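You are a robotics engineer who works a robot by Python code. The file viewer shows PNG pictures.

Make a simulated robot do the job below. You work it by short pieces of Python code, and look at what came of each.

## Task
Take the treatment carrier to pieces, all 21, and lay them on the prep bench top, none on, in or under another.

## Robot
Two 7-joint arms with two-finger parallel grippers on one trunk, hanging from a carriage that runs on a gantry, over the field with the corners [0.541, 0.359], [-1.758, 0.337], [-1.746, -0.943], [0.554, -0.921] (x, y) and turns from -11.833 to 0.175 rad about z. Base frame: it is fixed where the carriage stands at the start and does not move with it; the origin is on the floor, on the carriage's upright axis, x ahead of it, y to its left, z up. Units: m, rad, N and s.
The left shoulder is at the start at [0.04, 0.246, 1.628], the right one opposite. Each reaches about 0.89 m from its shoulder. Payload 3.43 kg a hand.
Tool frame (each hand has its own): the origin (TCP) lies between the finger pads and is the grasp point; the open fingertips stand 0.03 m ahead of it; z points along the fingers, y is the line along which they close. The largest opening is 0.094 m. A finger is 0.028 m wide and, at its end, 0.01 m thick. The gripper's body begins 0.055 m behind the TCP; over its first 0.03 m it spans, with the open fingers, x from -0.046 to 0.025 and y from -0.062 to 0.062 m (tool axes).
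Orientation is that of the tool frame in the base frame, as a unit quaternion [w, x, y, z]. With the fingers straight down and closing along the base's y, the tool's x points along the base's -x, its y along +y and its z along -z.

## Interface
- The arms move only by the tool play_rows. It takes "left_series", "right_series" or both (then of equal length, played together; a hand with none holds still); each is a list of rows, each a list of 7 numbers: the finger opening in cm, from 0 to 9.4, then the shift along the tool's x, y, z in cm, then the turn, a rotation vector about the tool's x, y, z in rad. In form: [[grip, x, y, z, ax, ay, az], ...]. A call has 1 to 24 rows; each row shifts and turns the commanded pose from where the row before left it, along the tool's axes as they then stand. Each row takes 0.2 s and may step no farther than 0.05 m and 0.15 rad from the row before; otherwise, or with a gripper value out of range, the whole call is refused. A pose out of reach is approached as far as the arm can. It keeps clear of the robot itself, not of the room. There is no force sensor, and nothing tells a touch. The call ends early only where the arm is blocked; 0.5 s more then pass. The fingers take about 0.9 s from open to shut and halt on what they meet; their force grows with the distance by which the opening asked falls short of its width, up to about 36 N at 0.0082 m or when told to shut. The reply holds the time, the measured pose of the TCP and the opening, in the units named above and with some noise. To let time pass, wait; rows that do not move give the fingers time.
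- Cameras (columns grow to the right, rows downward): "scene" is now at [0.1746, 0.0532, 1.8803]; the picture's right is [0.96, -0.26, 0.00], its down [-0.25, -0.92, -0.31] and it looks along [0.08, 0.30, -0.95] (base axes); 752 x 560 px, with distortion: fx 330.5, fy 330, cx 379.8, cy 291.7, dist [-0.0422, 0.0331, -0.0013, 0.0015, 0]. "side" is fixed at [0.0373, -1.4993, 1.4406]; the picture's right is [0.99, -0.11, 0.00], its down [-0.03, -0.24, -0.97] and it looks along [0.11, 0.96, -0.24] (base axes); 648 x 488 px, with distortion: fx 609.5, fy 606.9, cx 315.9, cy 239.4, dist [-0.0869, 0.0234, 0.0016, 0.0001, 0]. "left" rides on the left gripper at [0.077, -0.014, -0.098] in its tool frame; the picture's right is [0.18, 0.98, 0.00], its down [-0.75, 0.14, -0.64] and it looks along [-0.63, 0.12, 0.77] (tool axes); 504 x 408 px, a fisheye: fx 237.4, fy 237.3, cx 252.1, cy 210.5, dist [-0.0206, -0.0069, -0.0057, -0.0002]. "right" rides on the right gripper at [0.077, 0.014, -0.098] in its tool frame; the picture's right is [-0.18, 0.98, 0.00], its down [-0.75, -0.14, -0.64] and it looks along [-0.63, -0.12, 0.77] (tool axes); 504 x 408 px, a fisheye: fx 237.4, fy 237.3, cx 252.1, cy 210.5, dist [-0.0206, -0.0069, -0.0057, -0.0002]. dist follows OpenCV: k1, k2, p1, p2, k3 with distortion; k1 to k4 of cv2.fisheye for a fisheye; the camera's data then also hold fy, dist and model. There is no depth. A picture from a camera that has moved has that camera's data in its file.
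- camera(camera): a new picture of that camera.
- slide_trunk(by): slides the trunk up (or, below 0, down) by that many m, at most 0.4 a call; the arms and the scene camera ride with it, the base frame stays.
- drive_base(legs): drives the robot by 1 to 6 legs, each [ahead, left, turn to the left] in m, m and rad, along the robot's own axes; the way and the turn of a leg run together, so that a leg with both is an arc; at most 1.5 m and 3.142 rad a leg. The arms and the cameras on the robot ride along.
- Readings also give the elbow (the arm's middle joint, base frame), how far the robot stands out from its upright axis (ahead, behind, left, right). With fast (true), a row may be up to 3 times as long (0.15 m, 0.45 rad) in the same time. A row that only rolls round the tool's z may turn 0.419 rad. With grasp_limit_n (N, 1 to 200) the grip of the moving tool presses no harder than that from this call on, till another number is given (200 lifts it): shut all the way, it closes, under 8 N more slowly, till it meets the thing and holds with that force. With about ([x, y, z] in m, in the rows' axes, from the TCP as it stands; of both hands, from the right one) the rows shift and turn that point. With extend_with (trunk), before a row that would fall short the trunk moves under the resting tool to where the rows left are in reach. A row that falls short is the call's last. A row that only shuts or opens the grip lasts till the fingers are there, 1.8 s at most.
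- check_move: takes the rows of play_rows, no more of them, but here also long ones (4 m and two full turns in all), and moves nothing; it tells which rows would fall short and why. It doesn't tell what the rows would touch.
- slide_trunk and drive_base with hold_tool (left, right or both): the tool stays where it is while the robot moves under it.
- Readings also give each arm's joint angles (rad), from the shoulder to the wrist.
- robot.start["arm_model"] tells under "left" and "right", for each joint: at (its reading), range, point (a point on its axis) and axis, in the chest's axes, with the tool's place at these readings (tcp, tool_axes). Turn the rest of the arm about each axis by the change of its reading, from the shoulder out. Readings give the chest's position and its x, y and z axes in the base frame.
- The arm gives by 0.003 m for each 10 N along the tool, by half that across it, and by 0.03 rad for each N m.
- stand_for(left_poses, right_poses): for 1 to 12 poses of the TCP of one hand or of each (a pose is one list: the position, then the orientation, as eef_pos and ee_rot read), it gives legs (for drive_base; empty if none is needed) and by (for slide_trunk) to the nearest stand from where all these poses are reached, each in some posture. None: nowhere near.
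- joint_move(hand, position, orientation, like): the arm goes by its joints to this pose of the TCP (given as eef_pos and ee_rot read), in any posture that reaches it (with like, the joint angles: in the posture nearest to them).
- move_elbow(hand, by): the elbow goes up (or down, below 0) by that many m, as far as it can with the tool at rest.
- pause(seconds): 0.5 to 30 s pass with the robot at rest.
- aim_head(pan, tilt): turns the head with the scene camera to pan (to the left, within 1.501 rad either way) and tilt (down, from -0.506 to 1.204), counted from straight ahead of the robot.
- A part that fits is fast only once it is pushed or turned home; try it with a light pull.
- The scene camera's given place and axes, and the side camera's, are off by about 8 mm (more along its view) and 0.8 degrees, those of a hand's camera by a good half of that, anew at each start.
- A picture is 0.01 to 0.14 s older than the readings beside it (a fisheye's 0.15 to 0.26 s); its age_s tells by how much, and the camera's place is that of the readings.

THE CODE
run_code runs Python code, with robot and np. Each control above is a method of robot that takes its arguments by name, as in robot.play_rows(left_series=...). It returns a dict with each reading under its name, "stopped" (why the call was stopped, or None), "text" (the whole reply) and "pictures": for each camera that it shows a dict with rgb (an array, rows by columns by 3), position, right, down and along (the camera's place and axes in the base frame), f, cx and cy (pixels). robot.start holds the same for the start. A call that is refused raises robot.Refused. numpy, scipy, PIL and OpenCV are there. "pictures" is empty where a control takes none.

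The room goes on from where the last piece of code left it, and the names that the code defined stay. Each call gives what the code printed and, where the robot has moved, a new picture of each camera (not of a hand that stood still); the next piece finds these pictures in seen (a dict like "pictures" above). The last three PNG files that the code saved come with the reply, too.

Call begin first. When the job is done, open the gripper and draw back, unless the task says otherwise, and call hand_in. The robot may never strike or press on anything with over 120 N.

Request:
begin()

```text
The code runs in /workdir/runs/start0.
time: 0.0
left_eef_pos: [0.6453, 0.2462, 1.2323]
left_ee_rot: [0.0, 0.0, 1.0, 0.0]
left_opening: 0.0941
left_joint angles: [0.71, 0.0, -0.01, 1.031, 0.044, -1.742, -0.035]
left_elbow: [0.2861, 0.2453, 1.3914]
right_eef_pos: [0.5933, -0.0145, 1.275]
right_ee_rot: [0.0, 0.001, 1.0, 0.0]
right_opening: 0.0938
right_joint angles: [0.681, -0.241, -0.372, 1.145, 0.195, -1.864, 0.248]
right_elbow: [0.2678, -0.1554, 1.3904]
trunk travel left (down, up): [-0.781, 0.0]
robot x, y, heading: [-0.0003, -0.0002, 0.001]
stands out: [0.692, 0.094, 0.308, 0.316]
chest position: [-0.0007, 0.0007, 1.6286]
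chest axes: [[1.0, 0.0, 0.0], [0.0, 1.0, 0.0], [0.0, 0.0, 1.0]]
head pan, tilt: [1.302, 1.253]
at 0 s; pictures: scene, right, left, side
```

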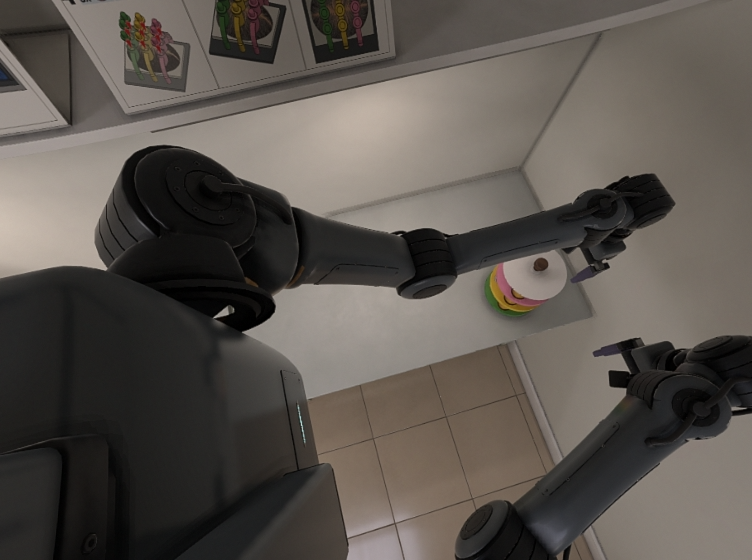

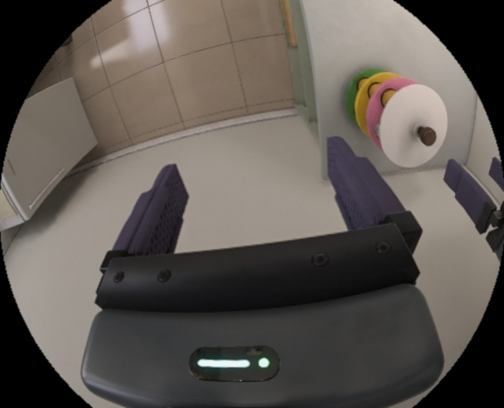

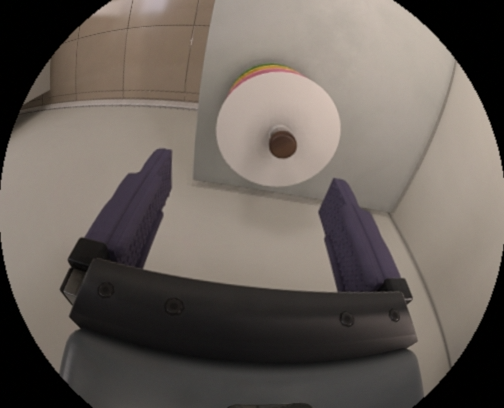

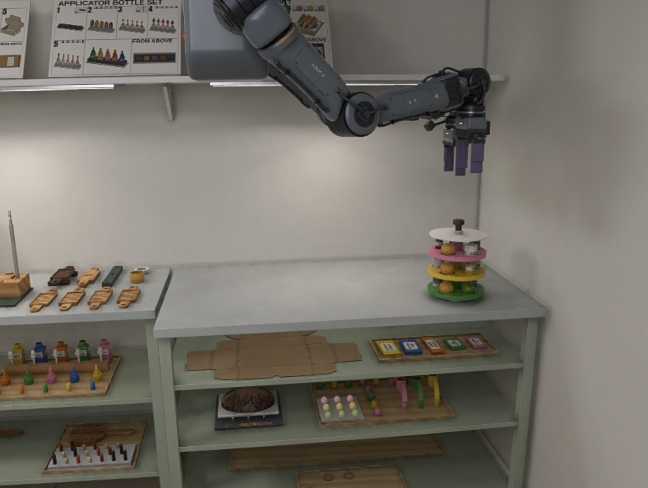

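```python
from PIL import Image
import cv2, json
print(robot.start.keys())
print(robot.start['text'])
print(robot.start['arm_model'])
for k,p in robot.start['pictures'].items():
    print(k, {a:b for a,b in p.items() if a!='rgb'})
def crop(p, box, s=4, name='c.png'):
    im=Image.fromarray(p['rgb'] if isinstance(p,dict) else p).crop(box)
    im=im.resize((im.width*s,im.height*s),Image.LANCZOS); im.save(name); return im
P=robot.start['pictures']
crop(P['side'],(400,200,520,320),8,'a.png')
crop(P['right'],(330,50,470,190),6,'b.png')
crop(P['scene'],(100,0,420,130),4,'c.png')
```

```text
dict_keys(['stopped', 'text', 'time', 'left_eef_pos', 'left_ee_rot', 'left_opening', 'left_joint angles', 'left_elbow', 'right_eef_pos', 'right_ee_rot', 'right_opening', 'right_joint angles', 'right_elbow', 'trunk travel left (down, up)', 'robot x, y, heading', 'stands out', 'chest position', 'chest axes', 'head pan, tilt', 'pictures', 'arm_model'])
time: 0.0
left_eef_pos: [0.6453, 0.2462, 1.2323]
left_ee_rot: [0.0, 0.0, 1.0, 0.0]
left_opening: 0.0941
left_joint angles: [0.71, 0.0, -0.01, 1.031, 0.044, -1.742, -0.035]
left_elbow: [0.2861, 0.2453, 1.3914]
right_eef_pos: [0.5933, -0.0145, 1.275]
right_ee_rot: [0.0, 0.001, 1.0, 0.0]
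right_opening: 0.0938
right_joint angles: [0.681, -0.241, -0.372, 1.145, 0.195, -1.864, 0.248]
right_elbow: [0.2678, -0.1554, 1.3904]
trunk travel left (down, up): [-0.781, 0.0]
robot x, y, heading: [-0.0003, -0.0002, 0.001]
stands out: [0.692, 0.094, 0.308, 0.316]
chest position: [-0.0007, 0.0007, 1.6286]
chest axes: [[1.0, 0.0, 0.0], [0.0, 1.0, 0.0], [0.0, 0.0, 1.0]]
head pan, tilt: [1.302, 1.253]
{'left': {'at': [0.71052, 0.00035, -0.01117, 1.03114, 0.04398, -1.74166, -0.03526], 'range': [[-1.15192, 2.96706], [-0.40143, 2.56563], [-2.56563, 2.56563], [0.03491, 2.51327], [-1.46608, 1.46608], [-2.00713, 2.00713], [-3.00197, 3.00197]], 'point': [[0.04, 0.1732, 0.0], [0.04, 0.2462, 0.0], [0.1063, 0.2462, -0.077], [0.2847, 0.2459, -0.2364], [0.5689, 0.2435, -0.2191], [0.6459, 0.2462, -0.2058], [0.6459, 0.2462, -0.2608]], 'axis': [[0.0, -1.0, 0.0], [0.758, 0.0, 0.6522], [-0.6522, -0.0003, 0.758], [-0.0082, -0.9999, -0.0075], [-0.1701, -0.006, 0.9854], [0.0352, -0.9994, 0.0], [-0.0001, 0.0, 1.0]], 'slides': [False, False, False, False, False, False, False], 'tcp': [0.6459, 0.2462, -0.3958], 'tool_axes': [[-1.0, 0.0001, -0.0001], [0.0001, 1.0, 0.0], [0.0001, 0.0, -1.0]]}, 'right': {'at': [0.68033, -0.24051, -0.37176, 1.14476, 0.19565, -1.86331, 0.24871], 'range': [[-1.15192, 2.96706], [-0.40143, 2.56563], [-2.56563, 2.56563], [0.03491, 2.51327], [-1.46608, 1.46608], [-2.00713, 2.00713], [-3.00197, 3.00197]], 'point': [[0.04, -0.1732, 0.0], [0.04, -0.2462, 0.0], [0.1021, -0.222, -0.0767], [0.2679, -0.1545, -0.2354], [0.5208, -0.0334, -0.1852], [0.5933, -0.015, -0.1627], [0.5933, -0.015, -0.2177]], 'axis': [[0.0, -1.0, 0.0], [-0.7774, 0.0, -0.629], [0.6109, 0.2381, -0.755], [0.422, -0.9049, 0.0561], [0.2795, 0.071, -0.9575], [0.2462, -0.9692, 0.0], [0.0, 0.0, -1.0]], 'slides':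 [False, False, False, False, False, False, False], 'tcp': [0.5933, -0.015, -0.3527], 'tool_axes': [[-1.0, -0.0001, 0.0], [-0.0001, 1.0, 0.0], [0.0, 0.0, -1.0]]}}
scene {'position': array([0.1746, 0.0532, 1.8803]), 'right': array([ 0.9643, -0.2648,  0.    ]), 'down': array([-0.2515, -0.9159, -0.3128]), 'along': array([ 0.0828,  0.3016, -0.9498]), 'f': 330.5, 'cx': 379.8, 'cy': 291.7, 'fy': 330.0, 'dist': array([-0.0422,  0.0331, -0.0013,  0.0015,  0.    ]), 'model': 'radial', 'age_s': 0.118}
right {'position': array([ 5.1660e-01, -3.0000e-04,  1.3725e+00]), 'right': array([ 1.843e-01,  9.828e-01, -3.000e-04]), 'down': array([ 0.7529, -0.141 ,  0.6429]), 'along': array([ 0.6318, -0.1188, -0.7659]), 'f': 237.4, 'cx': 252.1, 'cy': 210.5, 'fy': 237.3, 'dist': array([-0.0206, -0.0069, -0.0057, -0.0002]), 'model': 'fisheye', 'age_s': 0.193}
left {'position': array([0.5695, 0.2317, 1.3299]), 'right': array([-1.857e-01,  9.826e-01, -2.000e-04]), 'down': array([0.7533, 0.1426, 0.642 ]), 'along': array([ 0.6309,  0.1191, -0.7666]), 'f': 237.4, 'cx': 252.1, 'cy': 210.5, 'fy': 237.3, 'dist': array([-0.0206, -0.0069, -0.0057, -0.0002]), 'model': 'fisheye', 'age_s': 0.214}
side {'position': array([ 0.0373, -1.4993,  1.4406]), 'right': array([ 0.994, -0.109,  0.   ]), 'down': array([-0.0264, -0.2407, -0.9703]), 'along': array([ 0.1058,  0.9645, -0.2421]), 'f': 609.5, 'cx': 315.9, 'cy': 239.4, 'fy': 606.9, 'dist': array([-0.0869,  0.0234,  0.0016,  0.0001,  0.    ]), 'model': 'radial', 'age_s': 0.136}
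at 0 s; pictures: a.png, b.png, c.png
```

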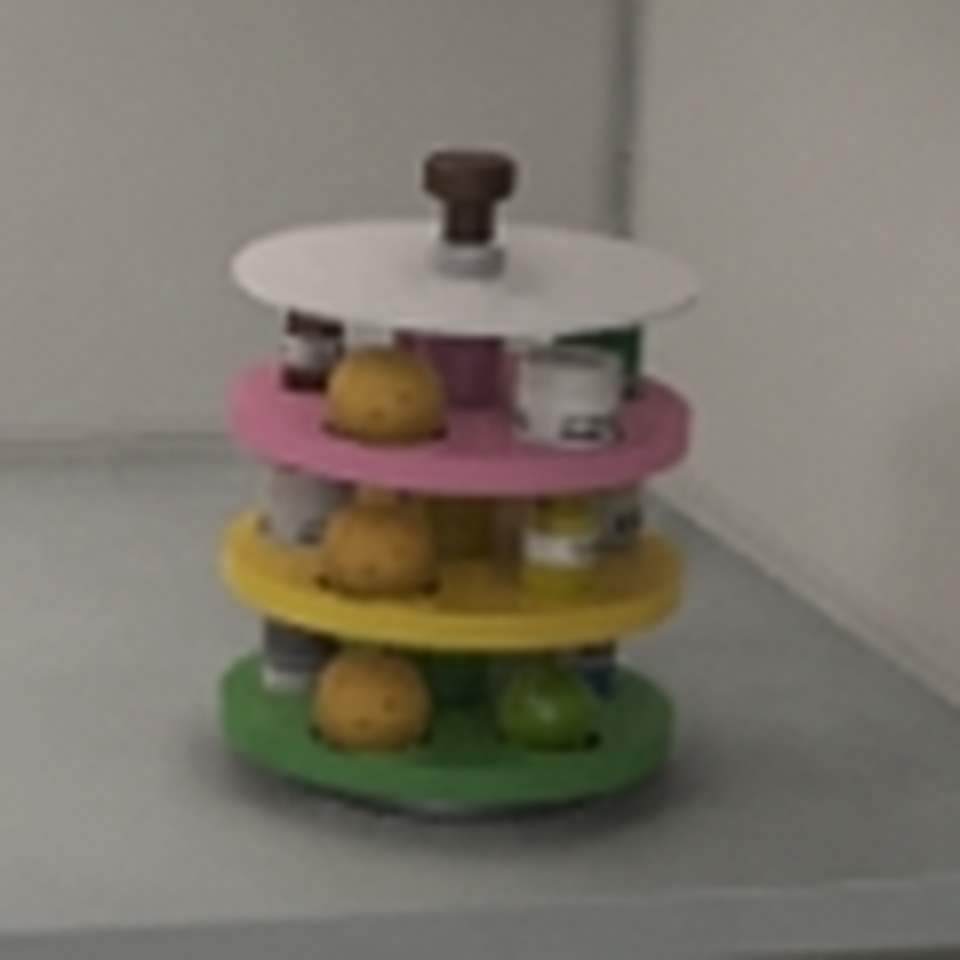

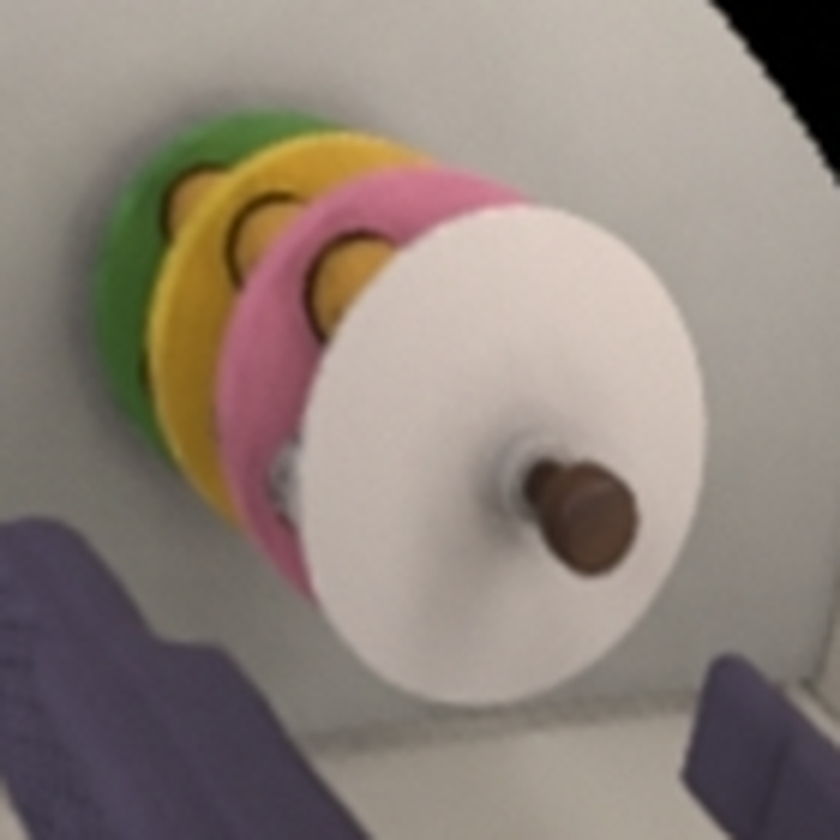

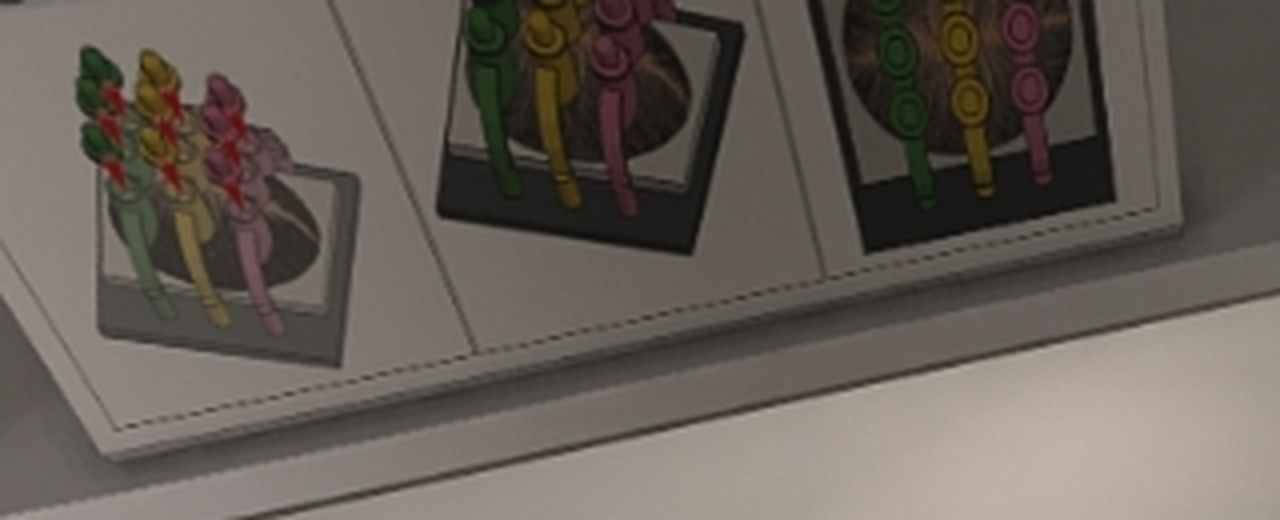

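```python
r=robot.aim_head(pan=1.5,tilt=0.3)
print(r['text'])
p=robot.camera(camera='scene')['pictures']['scene']
crop(p,(0,0,752,560),2,'a.png')
crop(P['side'],(0,0,340,100),4,'b.png')
crop(P['side'],(0,200,560,488),2,'c.png')
```

```text
time: 1.7
left_eef_pos: [0.6453, 0.2462, 1.2323]
left_ee_rot: [0.0, 0.0, 1.0, 0.0]
left_opening: 0.0941
left_joint angles: [0.71, 0.0, -0.01, 1.031, 0.044, -1.742, -0.035]
left_elbow: [0.2861, 0.2453, 1.3914]
right_eef_pos: [0.5933, -0.0145, 1.2749]
right_ee_rot: [0.0, 0.001, 1.0, 0.0]
right_opening: 0.0938
right_joint angles: [0.681, -0.241, -0.372, 1.145, 0.195, -1.864, 0.248]
right_elbow: [0.2678, -0.1554, 1.3904]
trunk travel left (down, up): [-0.781, 0.0]
robot x, y, heading: [-0.0003, -0.0002, 0.001]
stands out: [0.692, 0.094, 0.308, 0.316]
chest position: [-0.0007, 0.0007, 1.6286]
chest axes: [[1.0, 0.0, 0.0], [0.0, 1.0, 0.0], [0.0, 0.0, 1.0]]
head pan, tilt: [1.497, 0.298]
at 2 s; pictures: scene, side, a.png, b.png, c.png
```

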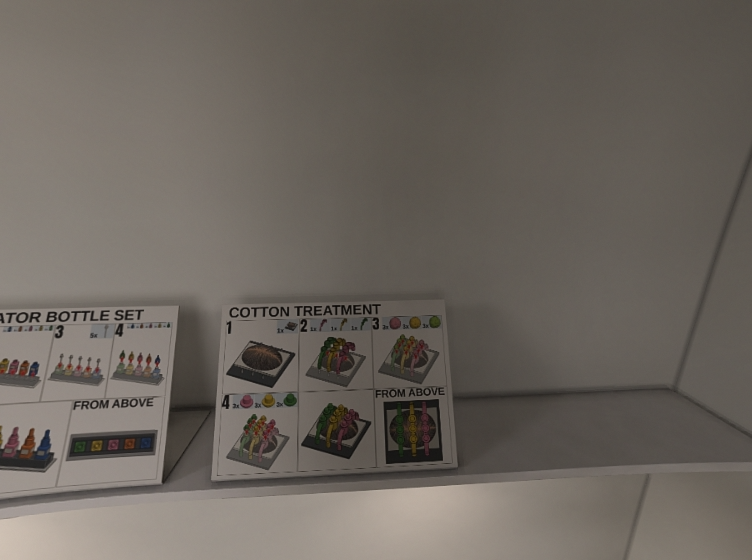

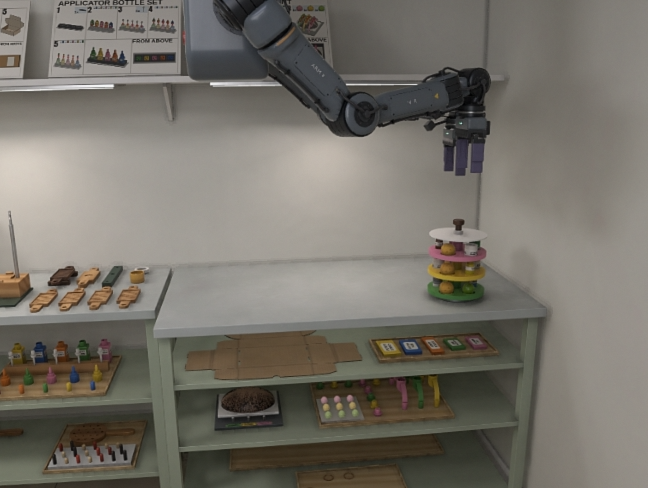

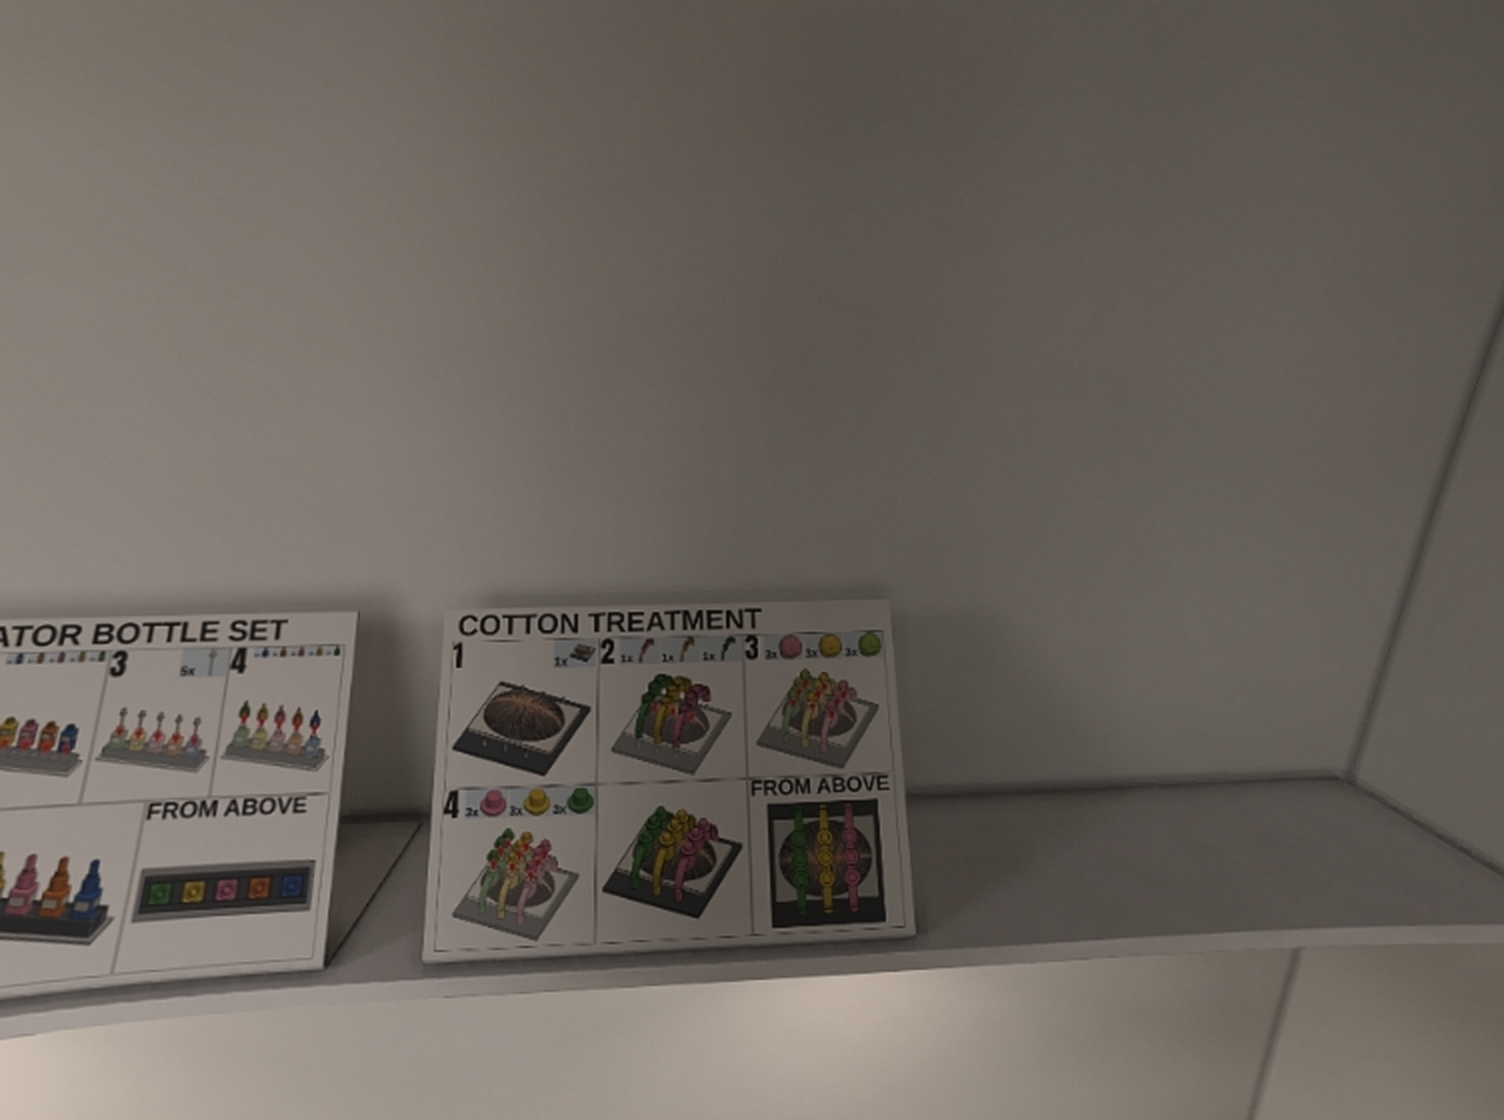

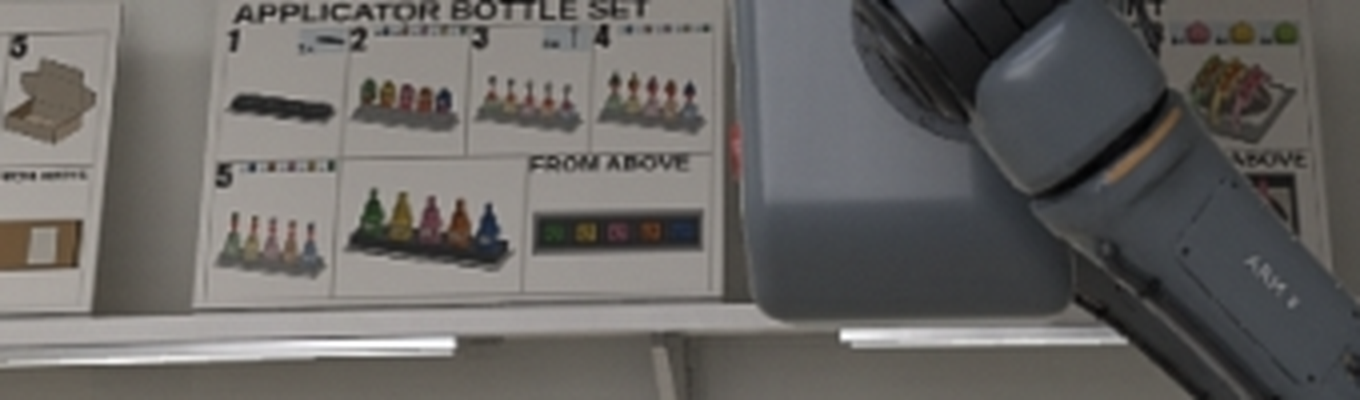

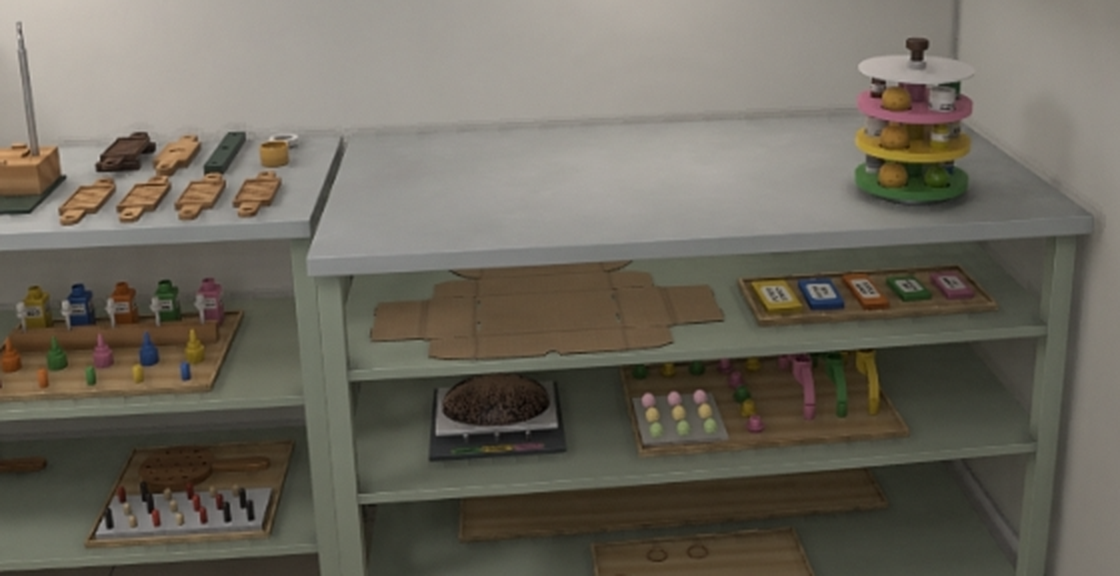

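```python
from scipy.spatial.transform import Rotation as Rot, Slerp
np.set_printoptions(precision=4,suppress=True,linewidth=150)
def Kof(p): return np.array([[p['f'],0,p['cx']],[0,p['fy'],p['cy']],[0,0,1.]])
def Rc(p): return np.array([p['right'],p['down'],p['along']]).T
def ray(p,uv):
    uv=np.array(uv,float).reshape(-1,1,2)
    if p['model']=='fisheye':
        x=(uv[:,0,0]-p['cx'])/p['f']; y=(uv[:,0,1]-p['cy'])/p['fy']
        td=np.hypot(x,y); th=td.copy(); k=p['dist']
        for i in range(30):
            th=td/(1+k[0]*th**2+k[1]*th**4+k[2]*th**6+k[3]*th**8)
        s=np.sin(th)/np.maximum(td,1e-9)
        d=np.c_[x*s,y*s,np.cos(th)]
    else:
        n=cv2.undistortPointsIter(uv,Kof(p),np.array(p['dist']),None,None,(3,50,1e-9))[:,0]
        d=np.c_[n,np.ones(len(n))]
    d=d@Rc(p).T; d/=np.linalg.norm(d,axis=1,keepdims=True)
    return d[0] if len(d)==1 else d
def proj(p,X):
    X=np.array(X,float).reshape(-1,3); c=(X-p['position'])@Rc(p); k=p['dist']
    if p['model']=='fisheye':
        r=np.hypot(c[:,0],c[:,1]); th=np.arctan2(r,c[:,2]); td=th*(1+k[0]*th**2+k[1]*th**4+k[2]*th**6+k[3]*th**8)
        x=c[:,0]/np.maximum(r,1e-12)*td; y=c[:,1]/np.maximum(r,1e-12)*td
    else:
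        a=c[:,0]/c[:,2]; b=c[:,1]/c[:,2]; r2=a*a+b*b; g=1+k[0]*r2+k[1]*r2**2+k[4]*r2**3
        x=a*g+2*k[2]*a*b+k[3]*(r2+2*a*a); y=b*g+k[2]*(r2+2*b*b)+2*k[3]*a*b
    o=np.c_[x*p['f']+p['cx'],y*p['fy']+p['cy']]
    return o[0] if len(o)==1 else o
def onz(p,uv,z):
    d=np.atleast_2d(ray(p,uv)); o=p['position']+d*((z-p['position'][2])/d[:,2])[:,None]
    return o[0] if len(o)==1 else o
def tri(obs):
    A=np.zeros((3,3));b=np.zeros(3)
    for p,uv in obs:
        d=ray(p,uv);M=np.eye(3)-np.outer(d,d);w=1
        A+=M;b+=M@p['position']
    X=np.linalg.solve(A,b)
    return X,[np.round(proj(p,X)-np.array(uv),1) for p,uv in obs]
print('knob',tri([(P['left'],(283,145)),(P['right'],(428.5,136.5)),(P['side'],(458.6,220)),(P['scene'],(541,264))]))
print('knob',tri([(P['left'],(283,145)),(P['right'],(428.5,136.5))]))
print('corner FR',tri([(P['left'],(192,181)),(P['side'],(546,309)),(P['scene'],(594,316))]))
print('corner BR',tri([(P['left'],(390,213)),(P['side'],(478,256)),(P['scene'],(521,168))]))
for z in (0.85,0.9):
  print(onz(P['side'],[(154,330),(546,309),(172,267),(478,256)],z))
```

```text
knob (array([0.6835, 0.2868, 1.0467]), [array([-5.3, -2.8]), array([-1. ,  4.4]), array([ 1.2, -1.3]), array([-5.4, -1.8])])
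knob (array([0.6844, 0.2966, 1.0378]), [array([ 1.1, -3.5]), array([-0. ,  2.6])])
corner FR (array([0.9303, 0.129 , 0.801 ]), [array([-2.1, -1.1]), array([ 4.6, -1.9]), array([-5.2, -1.5])])
corner BR (array([0.9398, 0.7603, 0.7933]), [array([-4.3,  0.4]), array([ 0. , -1.5]), array([-3.1, -1.5])])
[[-0.2127 -0.0415  0.85  ]
 [ 0.8416 -0.0087  0.85  ]
 [-0.2334  0.5207  0.85  ]
 [ 0.8529  0.5422  0.85  ]]
[[-0.1916 -0.1649  0.9   ]
 [ 0.7735 -0.1349  0.9   ]
 [-0.2105  0.3497  0.9   ]
 [ 0.7838  0.3693  0.9   ]]
at 2 s; pictures: none, as the robot has not moved
```

```python
ims=[];LOOK=[]
for pan,tilt in [(0,0.6),(-1.5,0.6),(-1.5,0.0),(0.5,1.1)]:
    robot.aim_head(pan=pan,tilt=tilt)
    p=robot.camera(camera='scene')['pictures']['scene'];LOOK.append(p);ims.append(p['rgb'])
Image.fromarray(np.vstack([np.hstack(ims[:2]),np.hstack(ims[2:])])).save('a.png')
```

```text
at 9 s; pictures: scene, side, a.png
```

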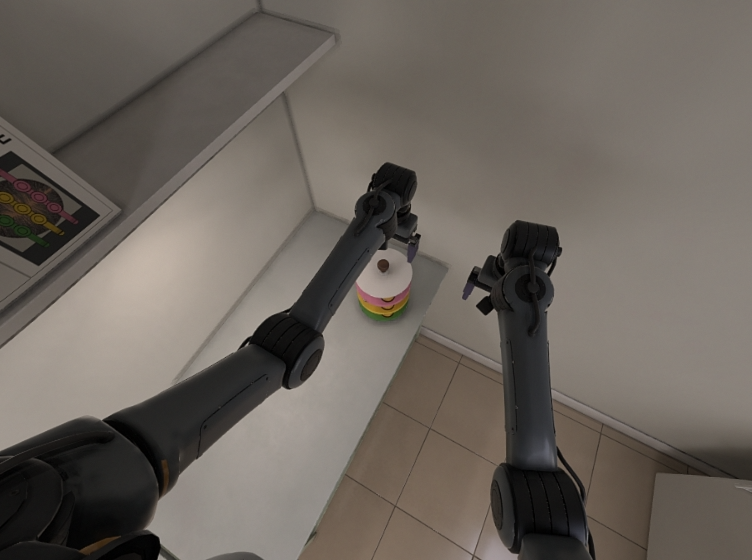

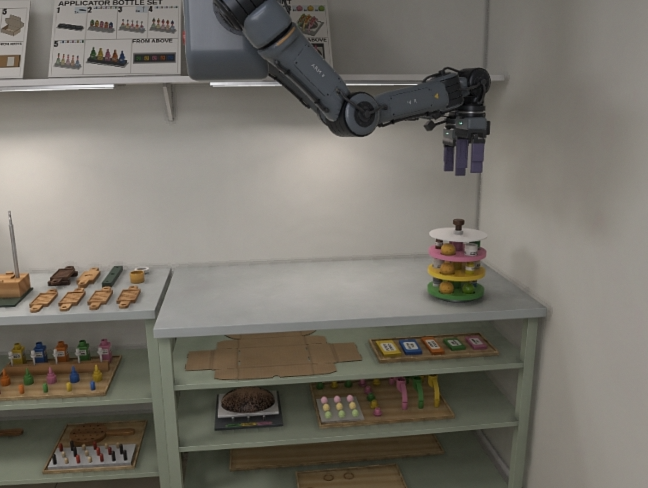

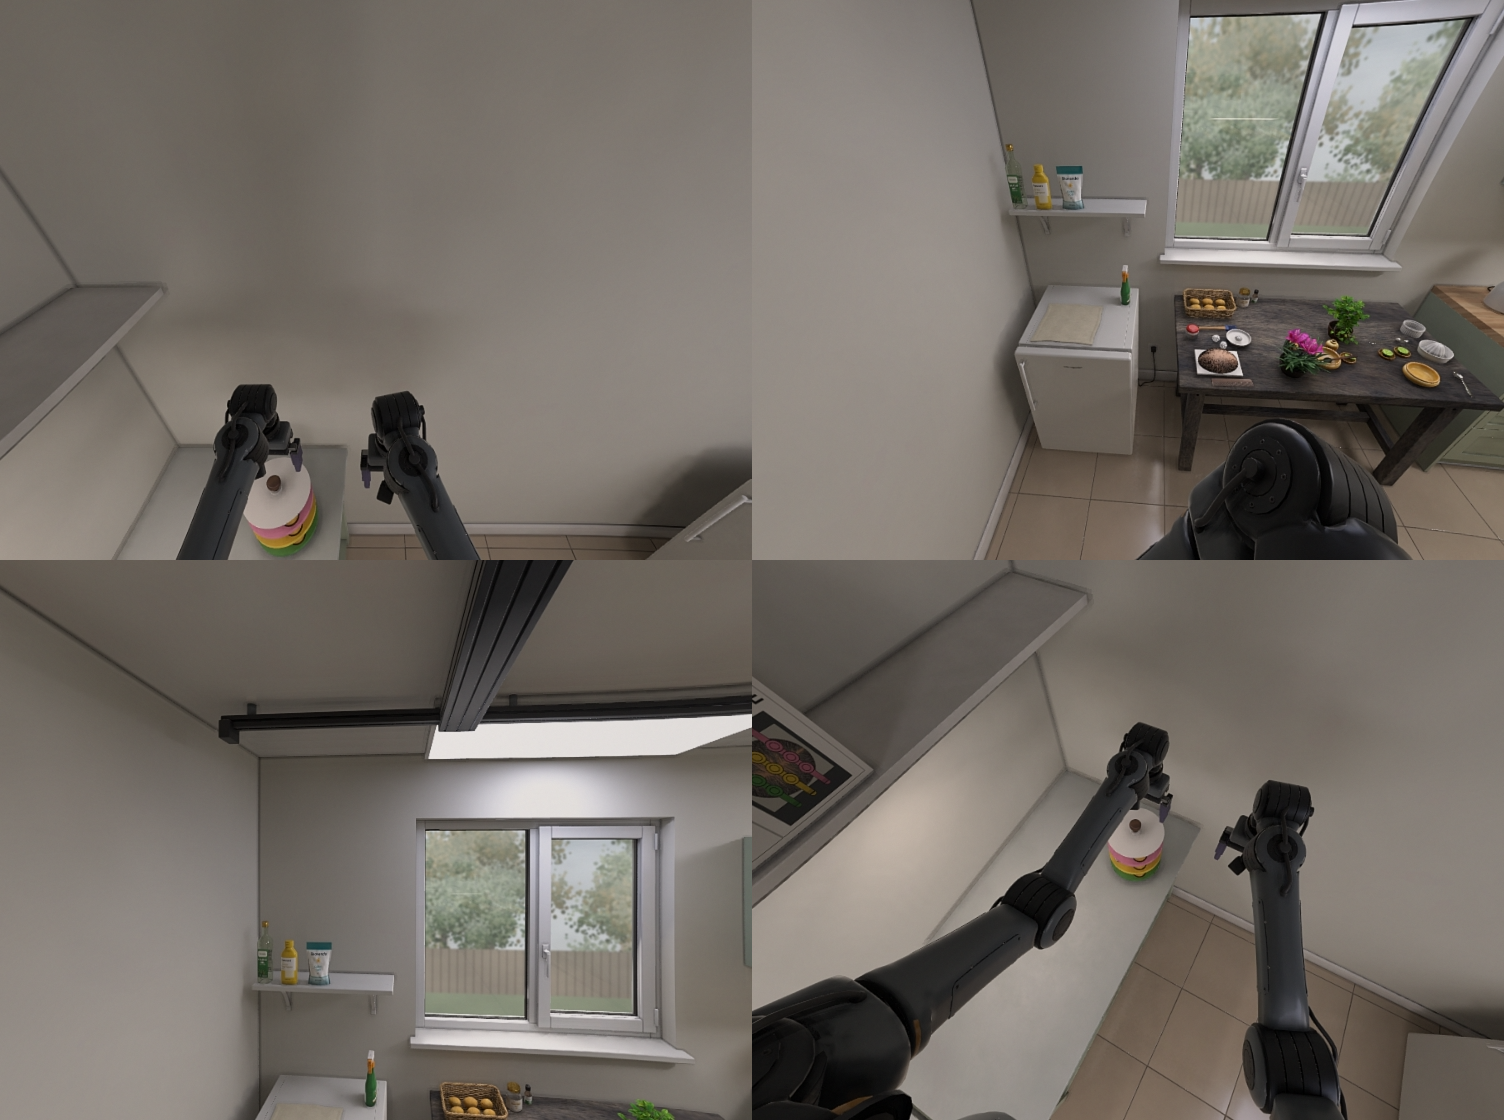

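```python
r=robot.drive_base(legs=[[-0.1,-0.45,0],[0,0,-2.0]])
print(r['text'])
robot.aim_head(pan=-1.2,tilt=0.4)
```

```text
time: 16.9
left_eef_pos: [-0.1671, -1.1382, 1.2315]
left_ee_rot: [0.0, 0.849, 0.528, 0.0]
left_opening: 0.0941
left_joint angles: [0.71, 0.0, -0.012, 1.031, 0.044, -1.742, -0.035]
left_elbow: [-0.0093, -0.8147, 1.3908]
right_eef_pos: [-0.3778, -0.9759, 1.2749]
right_ee_rot: [0.0, 0.849, 0.528, 0.0]
right_opening: 0.0938
right_joint angles: [0.681, -0.241, -0.372, 1.145, 0.195, -1.864, 0.248]
right_elbow: [-0.3605, -0.6221, 1.3946]
trunk travel left (down, up): [-0.781, 0.0]
robot x, y, heading: [-0.0972, -0.4485, -2.029]
stands out: [0.692, 0.094, 0.308, 0.316]
chest position: [-0.1036, -0.4498, 1.6284]
chest axes: [[-0.441, -0.8975, 0.0], [0.8975, -0.441, -0.0001], [0.0001, 0.0, 1.0]]
head pan, tilt: [0.499, 1.1]
at 19 s; pictures: scene, right, left, side
```

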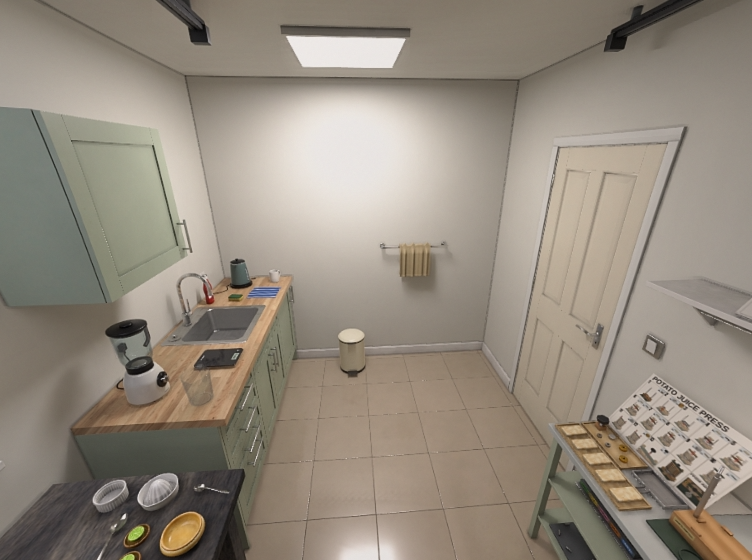

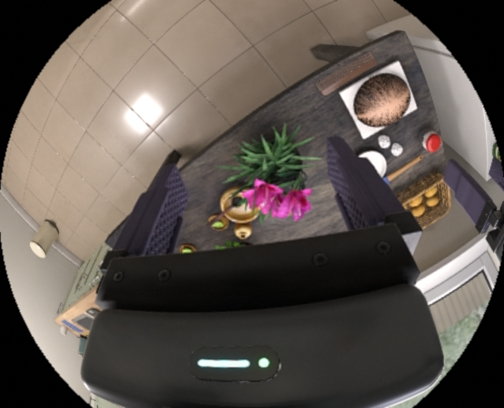

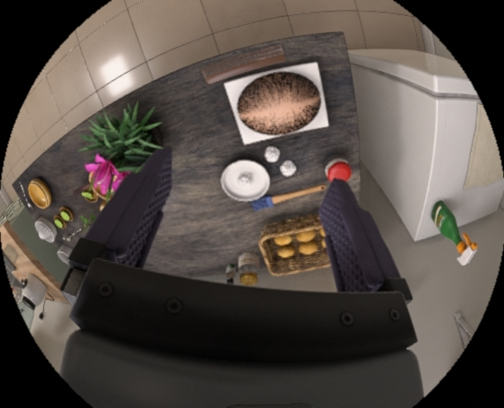

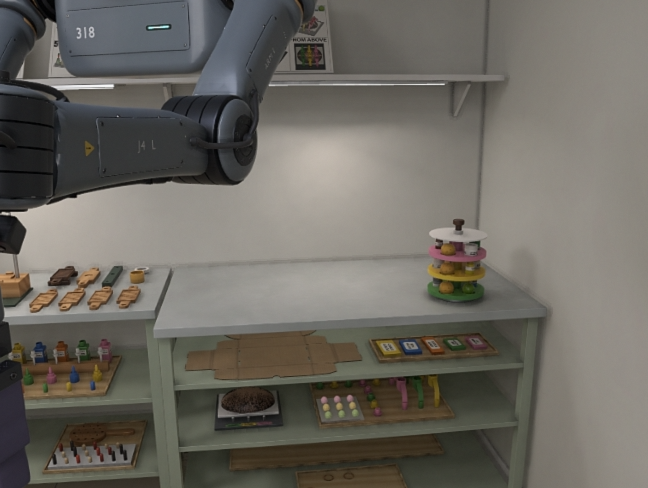

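```python
print(tri([(seen['left'],(104,175)),(seen['right'],(278,200))]))
print(tri([(seen['left'],(339,171)),(seen['right'],(432,142))]))
print(onz(seen['scene'],[(721,478)],1.1), onz(seen['scene'],[(657,375)],1.1))
```

```text
(array([-0.4597, -1.1728,  1.0002]), [array([-0.1,  0.2]), array([-0. , -0.2])])
(array([-0.0066, -1.3944,  0.8286]), [array([ 0.6, -2. ]), array([0. , 1.7])])
[-0.8478  0.4281  1.1   ] [-1.2893  0.6587  1.1   ]
at 19 s; pictures: none, as the robot has not moved
```

```python
r=robot.drive_base(legs=[[0,0,-4.7124+2.029]])
print(r['text'])
robot.aim_head(pan=0.5,tilt=0.5)
p=robot.camera(camera='scene')['pictures']['scene']
crop(p,(0,0,752,560),2,'a.png')
```

```text
time: 25.7
left_eef_pos: [-0.3345, 0.1994, 1.2313]
left_ee_rot: [0.0, -0.7, 0.715, 0.0]
left_opening: 0.0941
left_joint angles: [0.71, 0.0, -0.012, 1.031, 0.044, -1.742, -0.035]
left_elbow: [-0.3453, -0.16, 1.3924]
right_eef_pos: [-0.0736, 0.1421, 1.2755]
right_ee_rot: [0.0, -0.699, 0.715, 0.0]
right_opening: 0.0938
right_joint angles: [0.681, -0.241, -0.372, 1.145, 0.195, -1.864, 0.248]
right_elbow: [0.0564, -0.186, 1.3935]
trunk travel left (down, up): [-0.781, 0.0]
robot x, y, heading: [-0.1025, -0.4506, 1.549]
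stands out: [0.692, 0.094, 0.308, 0.316]
chest position: [-0.1034, -0.4499, 1.6284]
chest axes: [[0.021, 0.9998, 0.0], [-0.9998, 0.021, -0.0002], [-0.0002, 0.0, 1.0]]
head pan, tilt: [-1.201, 0.401]
at 28 s; pictures: scene, right, left, side, a.png
```

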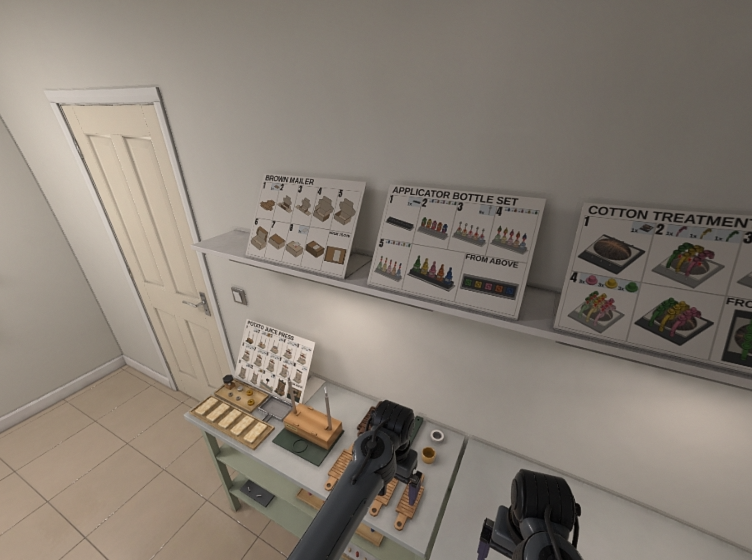

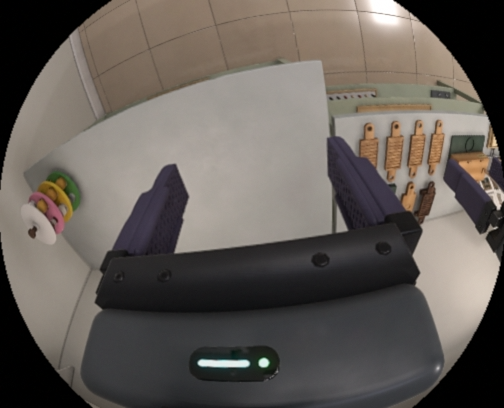

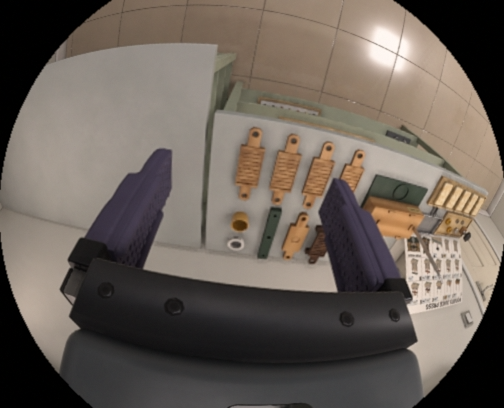

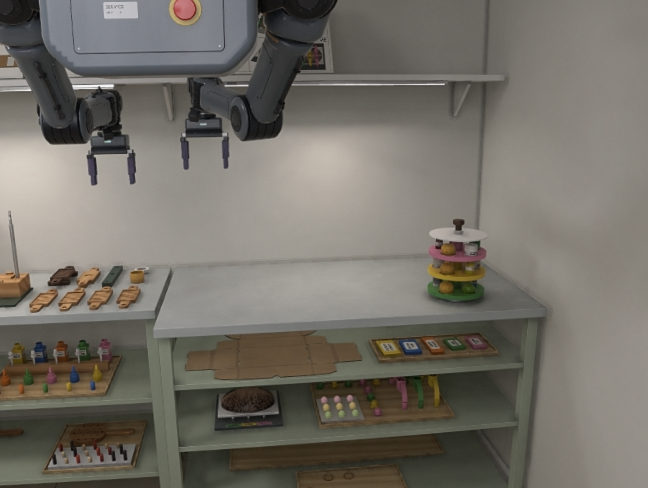

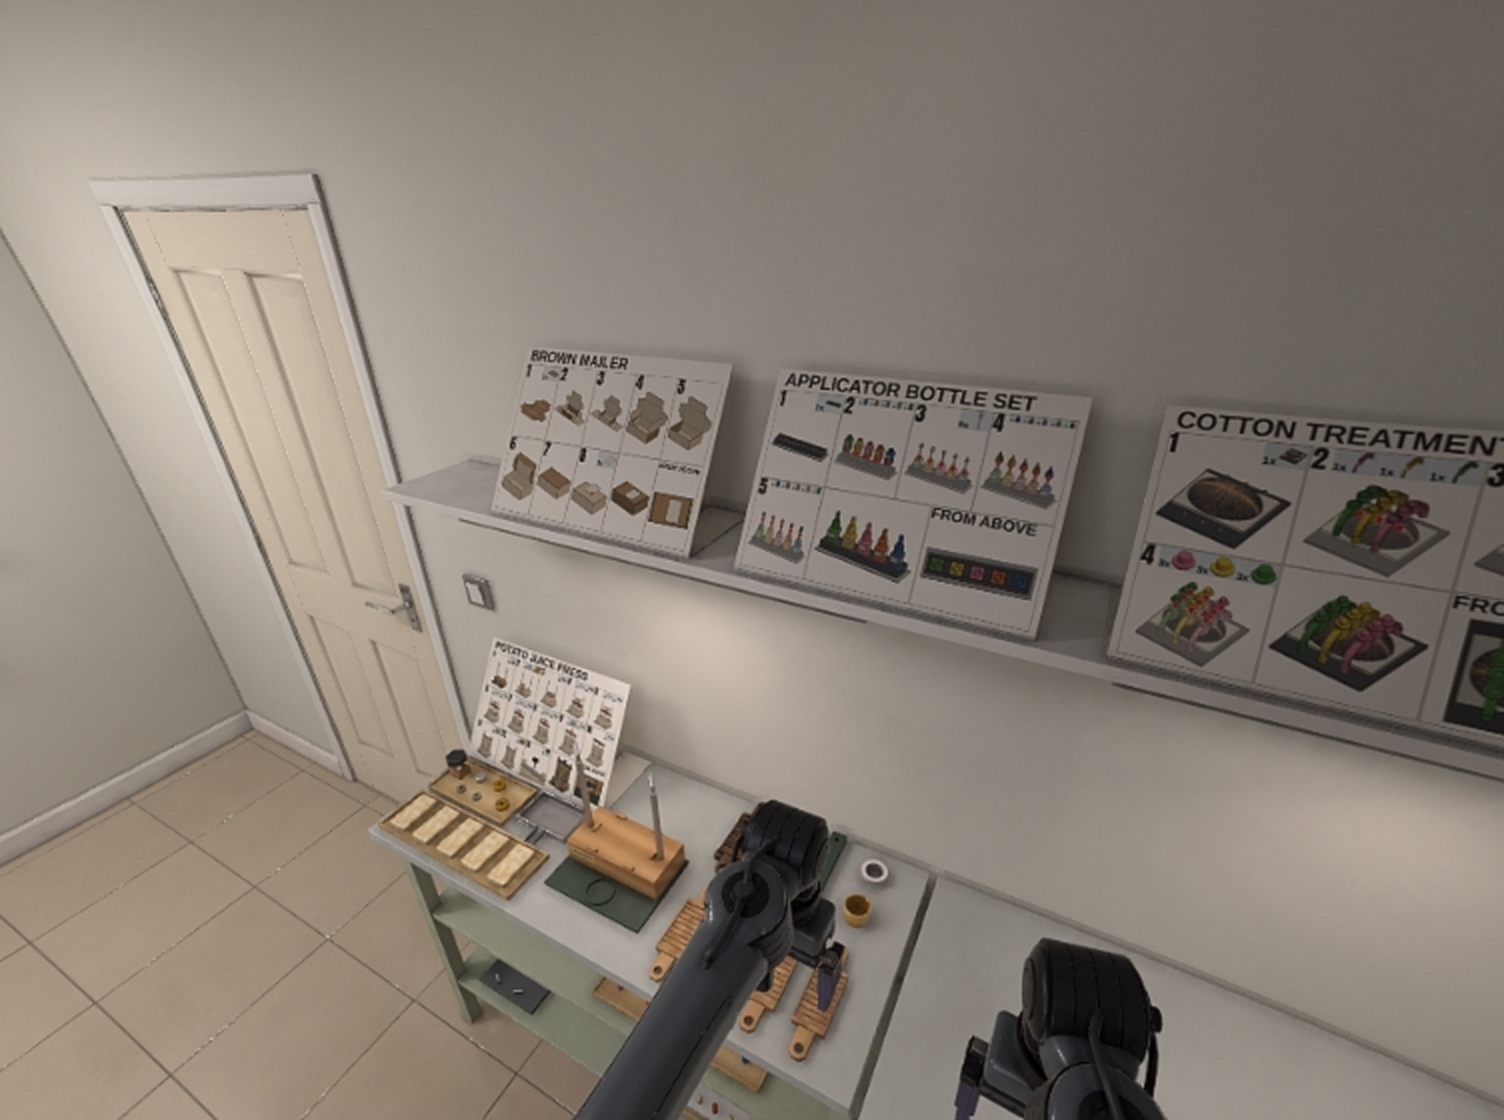

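```python
S={'r':r}
def upd(r):
    S['r']=r; return r
def q2R(q): return Rot.from_quat([q[1],q[2],q[3],q[0]]).as_matrix()
def R2q(R):
    q=Rot.from_matrix(R).as_quat(); return [q[3],q[0],q[1],q[2]]
def pose(h,r=None):
    r=r or S['r']; return np.array(r[h+'_eef_pos'],float), q2R(r[h+'_ee_rot'])
GR={'left':9.4,'right':9.4}
def Rz(a): return Rot.from_euler('z',a,degrees=True).as_matrix()
RD=np.array([[0,-1,0],[-1,0,0],[0,0,-1.]])  # fingers down, camera toward -y, closing along x
def Rdown(yaw=0,pitch=0):
    # pitch>0: fingers lean ahead (away from the camera's side)
    return Rz(yaw)@RD@Rot.from_euler('y',-pitch,degrees=True).as_matrix()
def mkrows(p0,R0,wps,g,step=0.03,astep=0.12,ease=True):
    rows=[];p=p0.copy();R=R0.copy()
    for w in wps:
        p1=np.array(w[0],float);R1=w[1] if w[1] is not None else R
        st=w[2] if len(w)>2 else step
        rv=Rot.from_matrix(R.T@R1).as_rotvec()
        n=int(max(1,np.ceil(np.linalg.norm(p1-p)/st-1e-6),np.ceil(np.linalg.norm(rv)/astep-1e-6)))
        if ease and n>=3:
            wts=np.array([0.35,0.7]+[1]*(n-2)+[0.7,0.35]);ts=np.cumsum(wts)/wts.sum()
        else: ts=np.arange(1,n+1)/n
        pa,Ra=p.copy(),R.copy()
        for t in ts:
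            pn=pa+(p1-pa)*t;Rn=Ra@Rot.from_rotvec(rv*t).as_matrix()
            rows.append([float(g)]+list(map(float,R.T@(pn-p)*100))+list(map(float,Rot.from_matrix(R.T@Rn).as_rotvec())))
            p,R=pn,Rn
    return rows
def play(h,rows,**kw):
    for i in range(0,len(rows),24):
        r=upd(robot.play_rows(**{h+'_series':rows[i:i+24]},**kw))
        if r['stopped']:
            print('STOPPED',r['stopped']);break
    return r
def check(h,wps):
    p0,R0=pose(h);rows=mkrows(p0,R0,wps,GR[h],step=0.2,astep=0.6,ease=False)
    return robot.check_move(**{h+'_series':rows})
def move(h,wps,step=0.03,astep=0.12,quiet=False,**kw):
    p0,R0=pose(h)
    r=play(h,mkrows(p0,R0,wps,GR[h],step,astep),**kw)
    p,R=pose(h);R1=[w[1] for w in wps if w[1] is not None];R1=R1[-1] if R1 else R0
    e=p-np.array(wps[-1][0]);ea=np.degrees(Rot.from_matrix(R@R1.T).as_rotvec())
    if not quiet or r['stopped'] or np.linalg.norm(e)>0.003: print(h,'at',p,'err mm',np.round(e*1000,1),'deg',np.round(ea,1),'open',r[h+'_opening'])
    if r['stopped']: raise RuntimeError('stopped: '+str(r['stopped']))
    return r
def goto(h,p,R=None,**kw): return move(h,[(p,R)],**kw)
def grip(h,g,n=1,**kw):
    GR[h]=g; r=play(h,[[g,0,0,0,0,0,0]]*n,**kw); print(h,'grip',g,'->',r[h+'_opening']); return r
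def drive_to(x,y,hd=np.pi/2,**kw):
    X,Y,H=S['r']['robot x, y, heading'];d=np.array([x-X,y-Y]);c,s=np.cos(H),np.sin(H)
    t=(hd-H+np.pi)%(2*np.pi)-np.pi
    r=upd(robot.drive_base(legs=[[float(c*d[0]+s*d[1]),float(-s*d[0]+c*d[1]),float(t)]],**kw));print('base',r['robot x, y, heading'],r['stopped']);return r
SH=[]
def shot(c):
    r=robot.camera(camera=c);p=r['pictures'][c]
    if 'left_eef_pos' in r: upd(r)
    if c in('left','right'): p['tp'],p['tR']=pose(c)
    p['name']=c;SH.append(p);return p
r=drive_to(0.42,-0.28)
upd(robot.aim_head(pan=-0.2,tilt=1.0))
print(S['r']['text'])
r=robot.camera(camera='right');print(r.keys())
print(Rdown(),Rdown(0,30))
```

```text
base [0.418, -0.28, 1.576] None
time: 32.5
left_eef_pos: [0.1674, 0.3692, 1.2306]
left_ee_rot: [0.0, 0.709, -0.705, 0.0]
left_opening: 0.0941
left_joint angles: [0.71, 0.0, -0.01, 1.031, 0.044, -1.742, -0.035]
left_elbow: [0.1699, 0.0106, 1.3953]
right_eef_pos: [0.4296, 0.3186, 1.2755]
right_ee_rot: [0.0, 0.709, -0.706, 0.0]
right_opening: 0.0938
right_joint angles: [0.681, -0.241, -0.372, 1.145, 0.195, -1.864, 0.248]
right_elbow: [0.5714, -0.009, 1.3934]
trunk travel left (down, up): [-0.781, 0.0]
robot x, y, heading: [0.4184, -0.2799, 1.576]
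stands out: [0.692, 0.094, 0.308, 0.315]
chest position: [0.4182, -0.274, 1.628]
chest axes: [[-0.0058, 1.0, 0.0], [-1.0, -0.0058, 0.0], [0.0, 0.0, 1.0]]
head pan, tilt: [-0.202, 1.002]
dict_keys(['stopped', 'text', 'taken', 'pictures'])
[[ 0. -1.  0.]
 [-1.  0.  0.]
 [ 0.  0. -1.]] [[ 0.    -1.     0.   ]
 [-0.866  0.     0.5  ]
 [-0.5    0.    -0.866]]
at 32 s; pictures: scene, right, left, side
```

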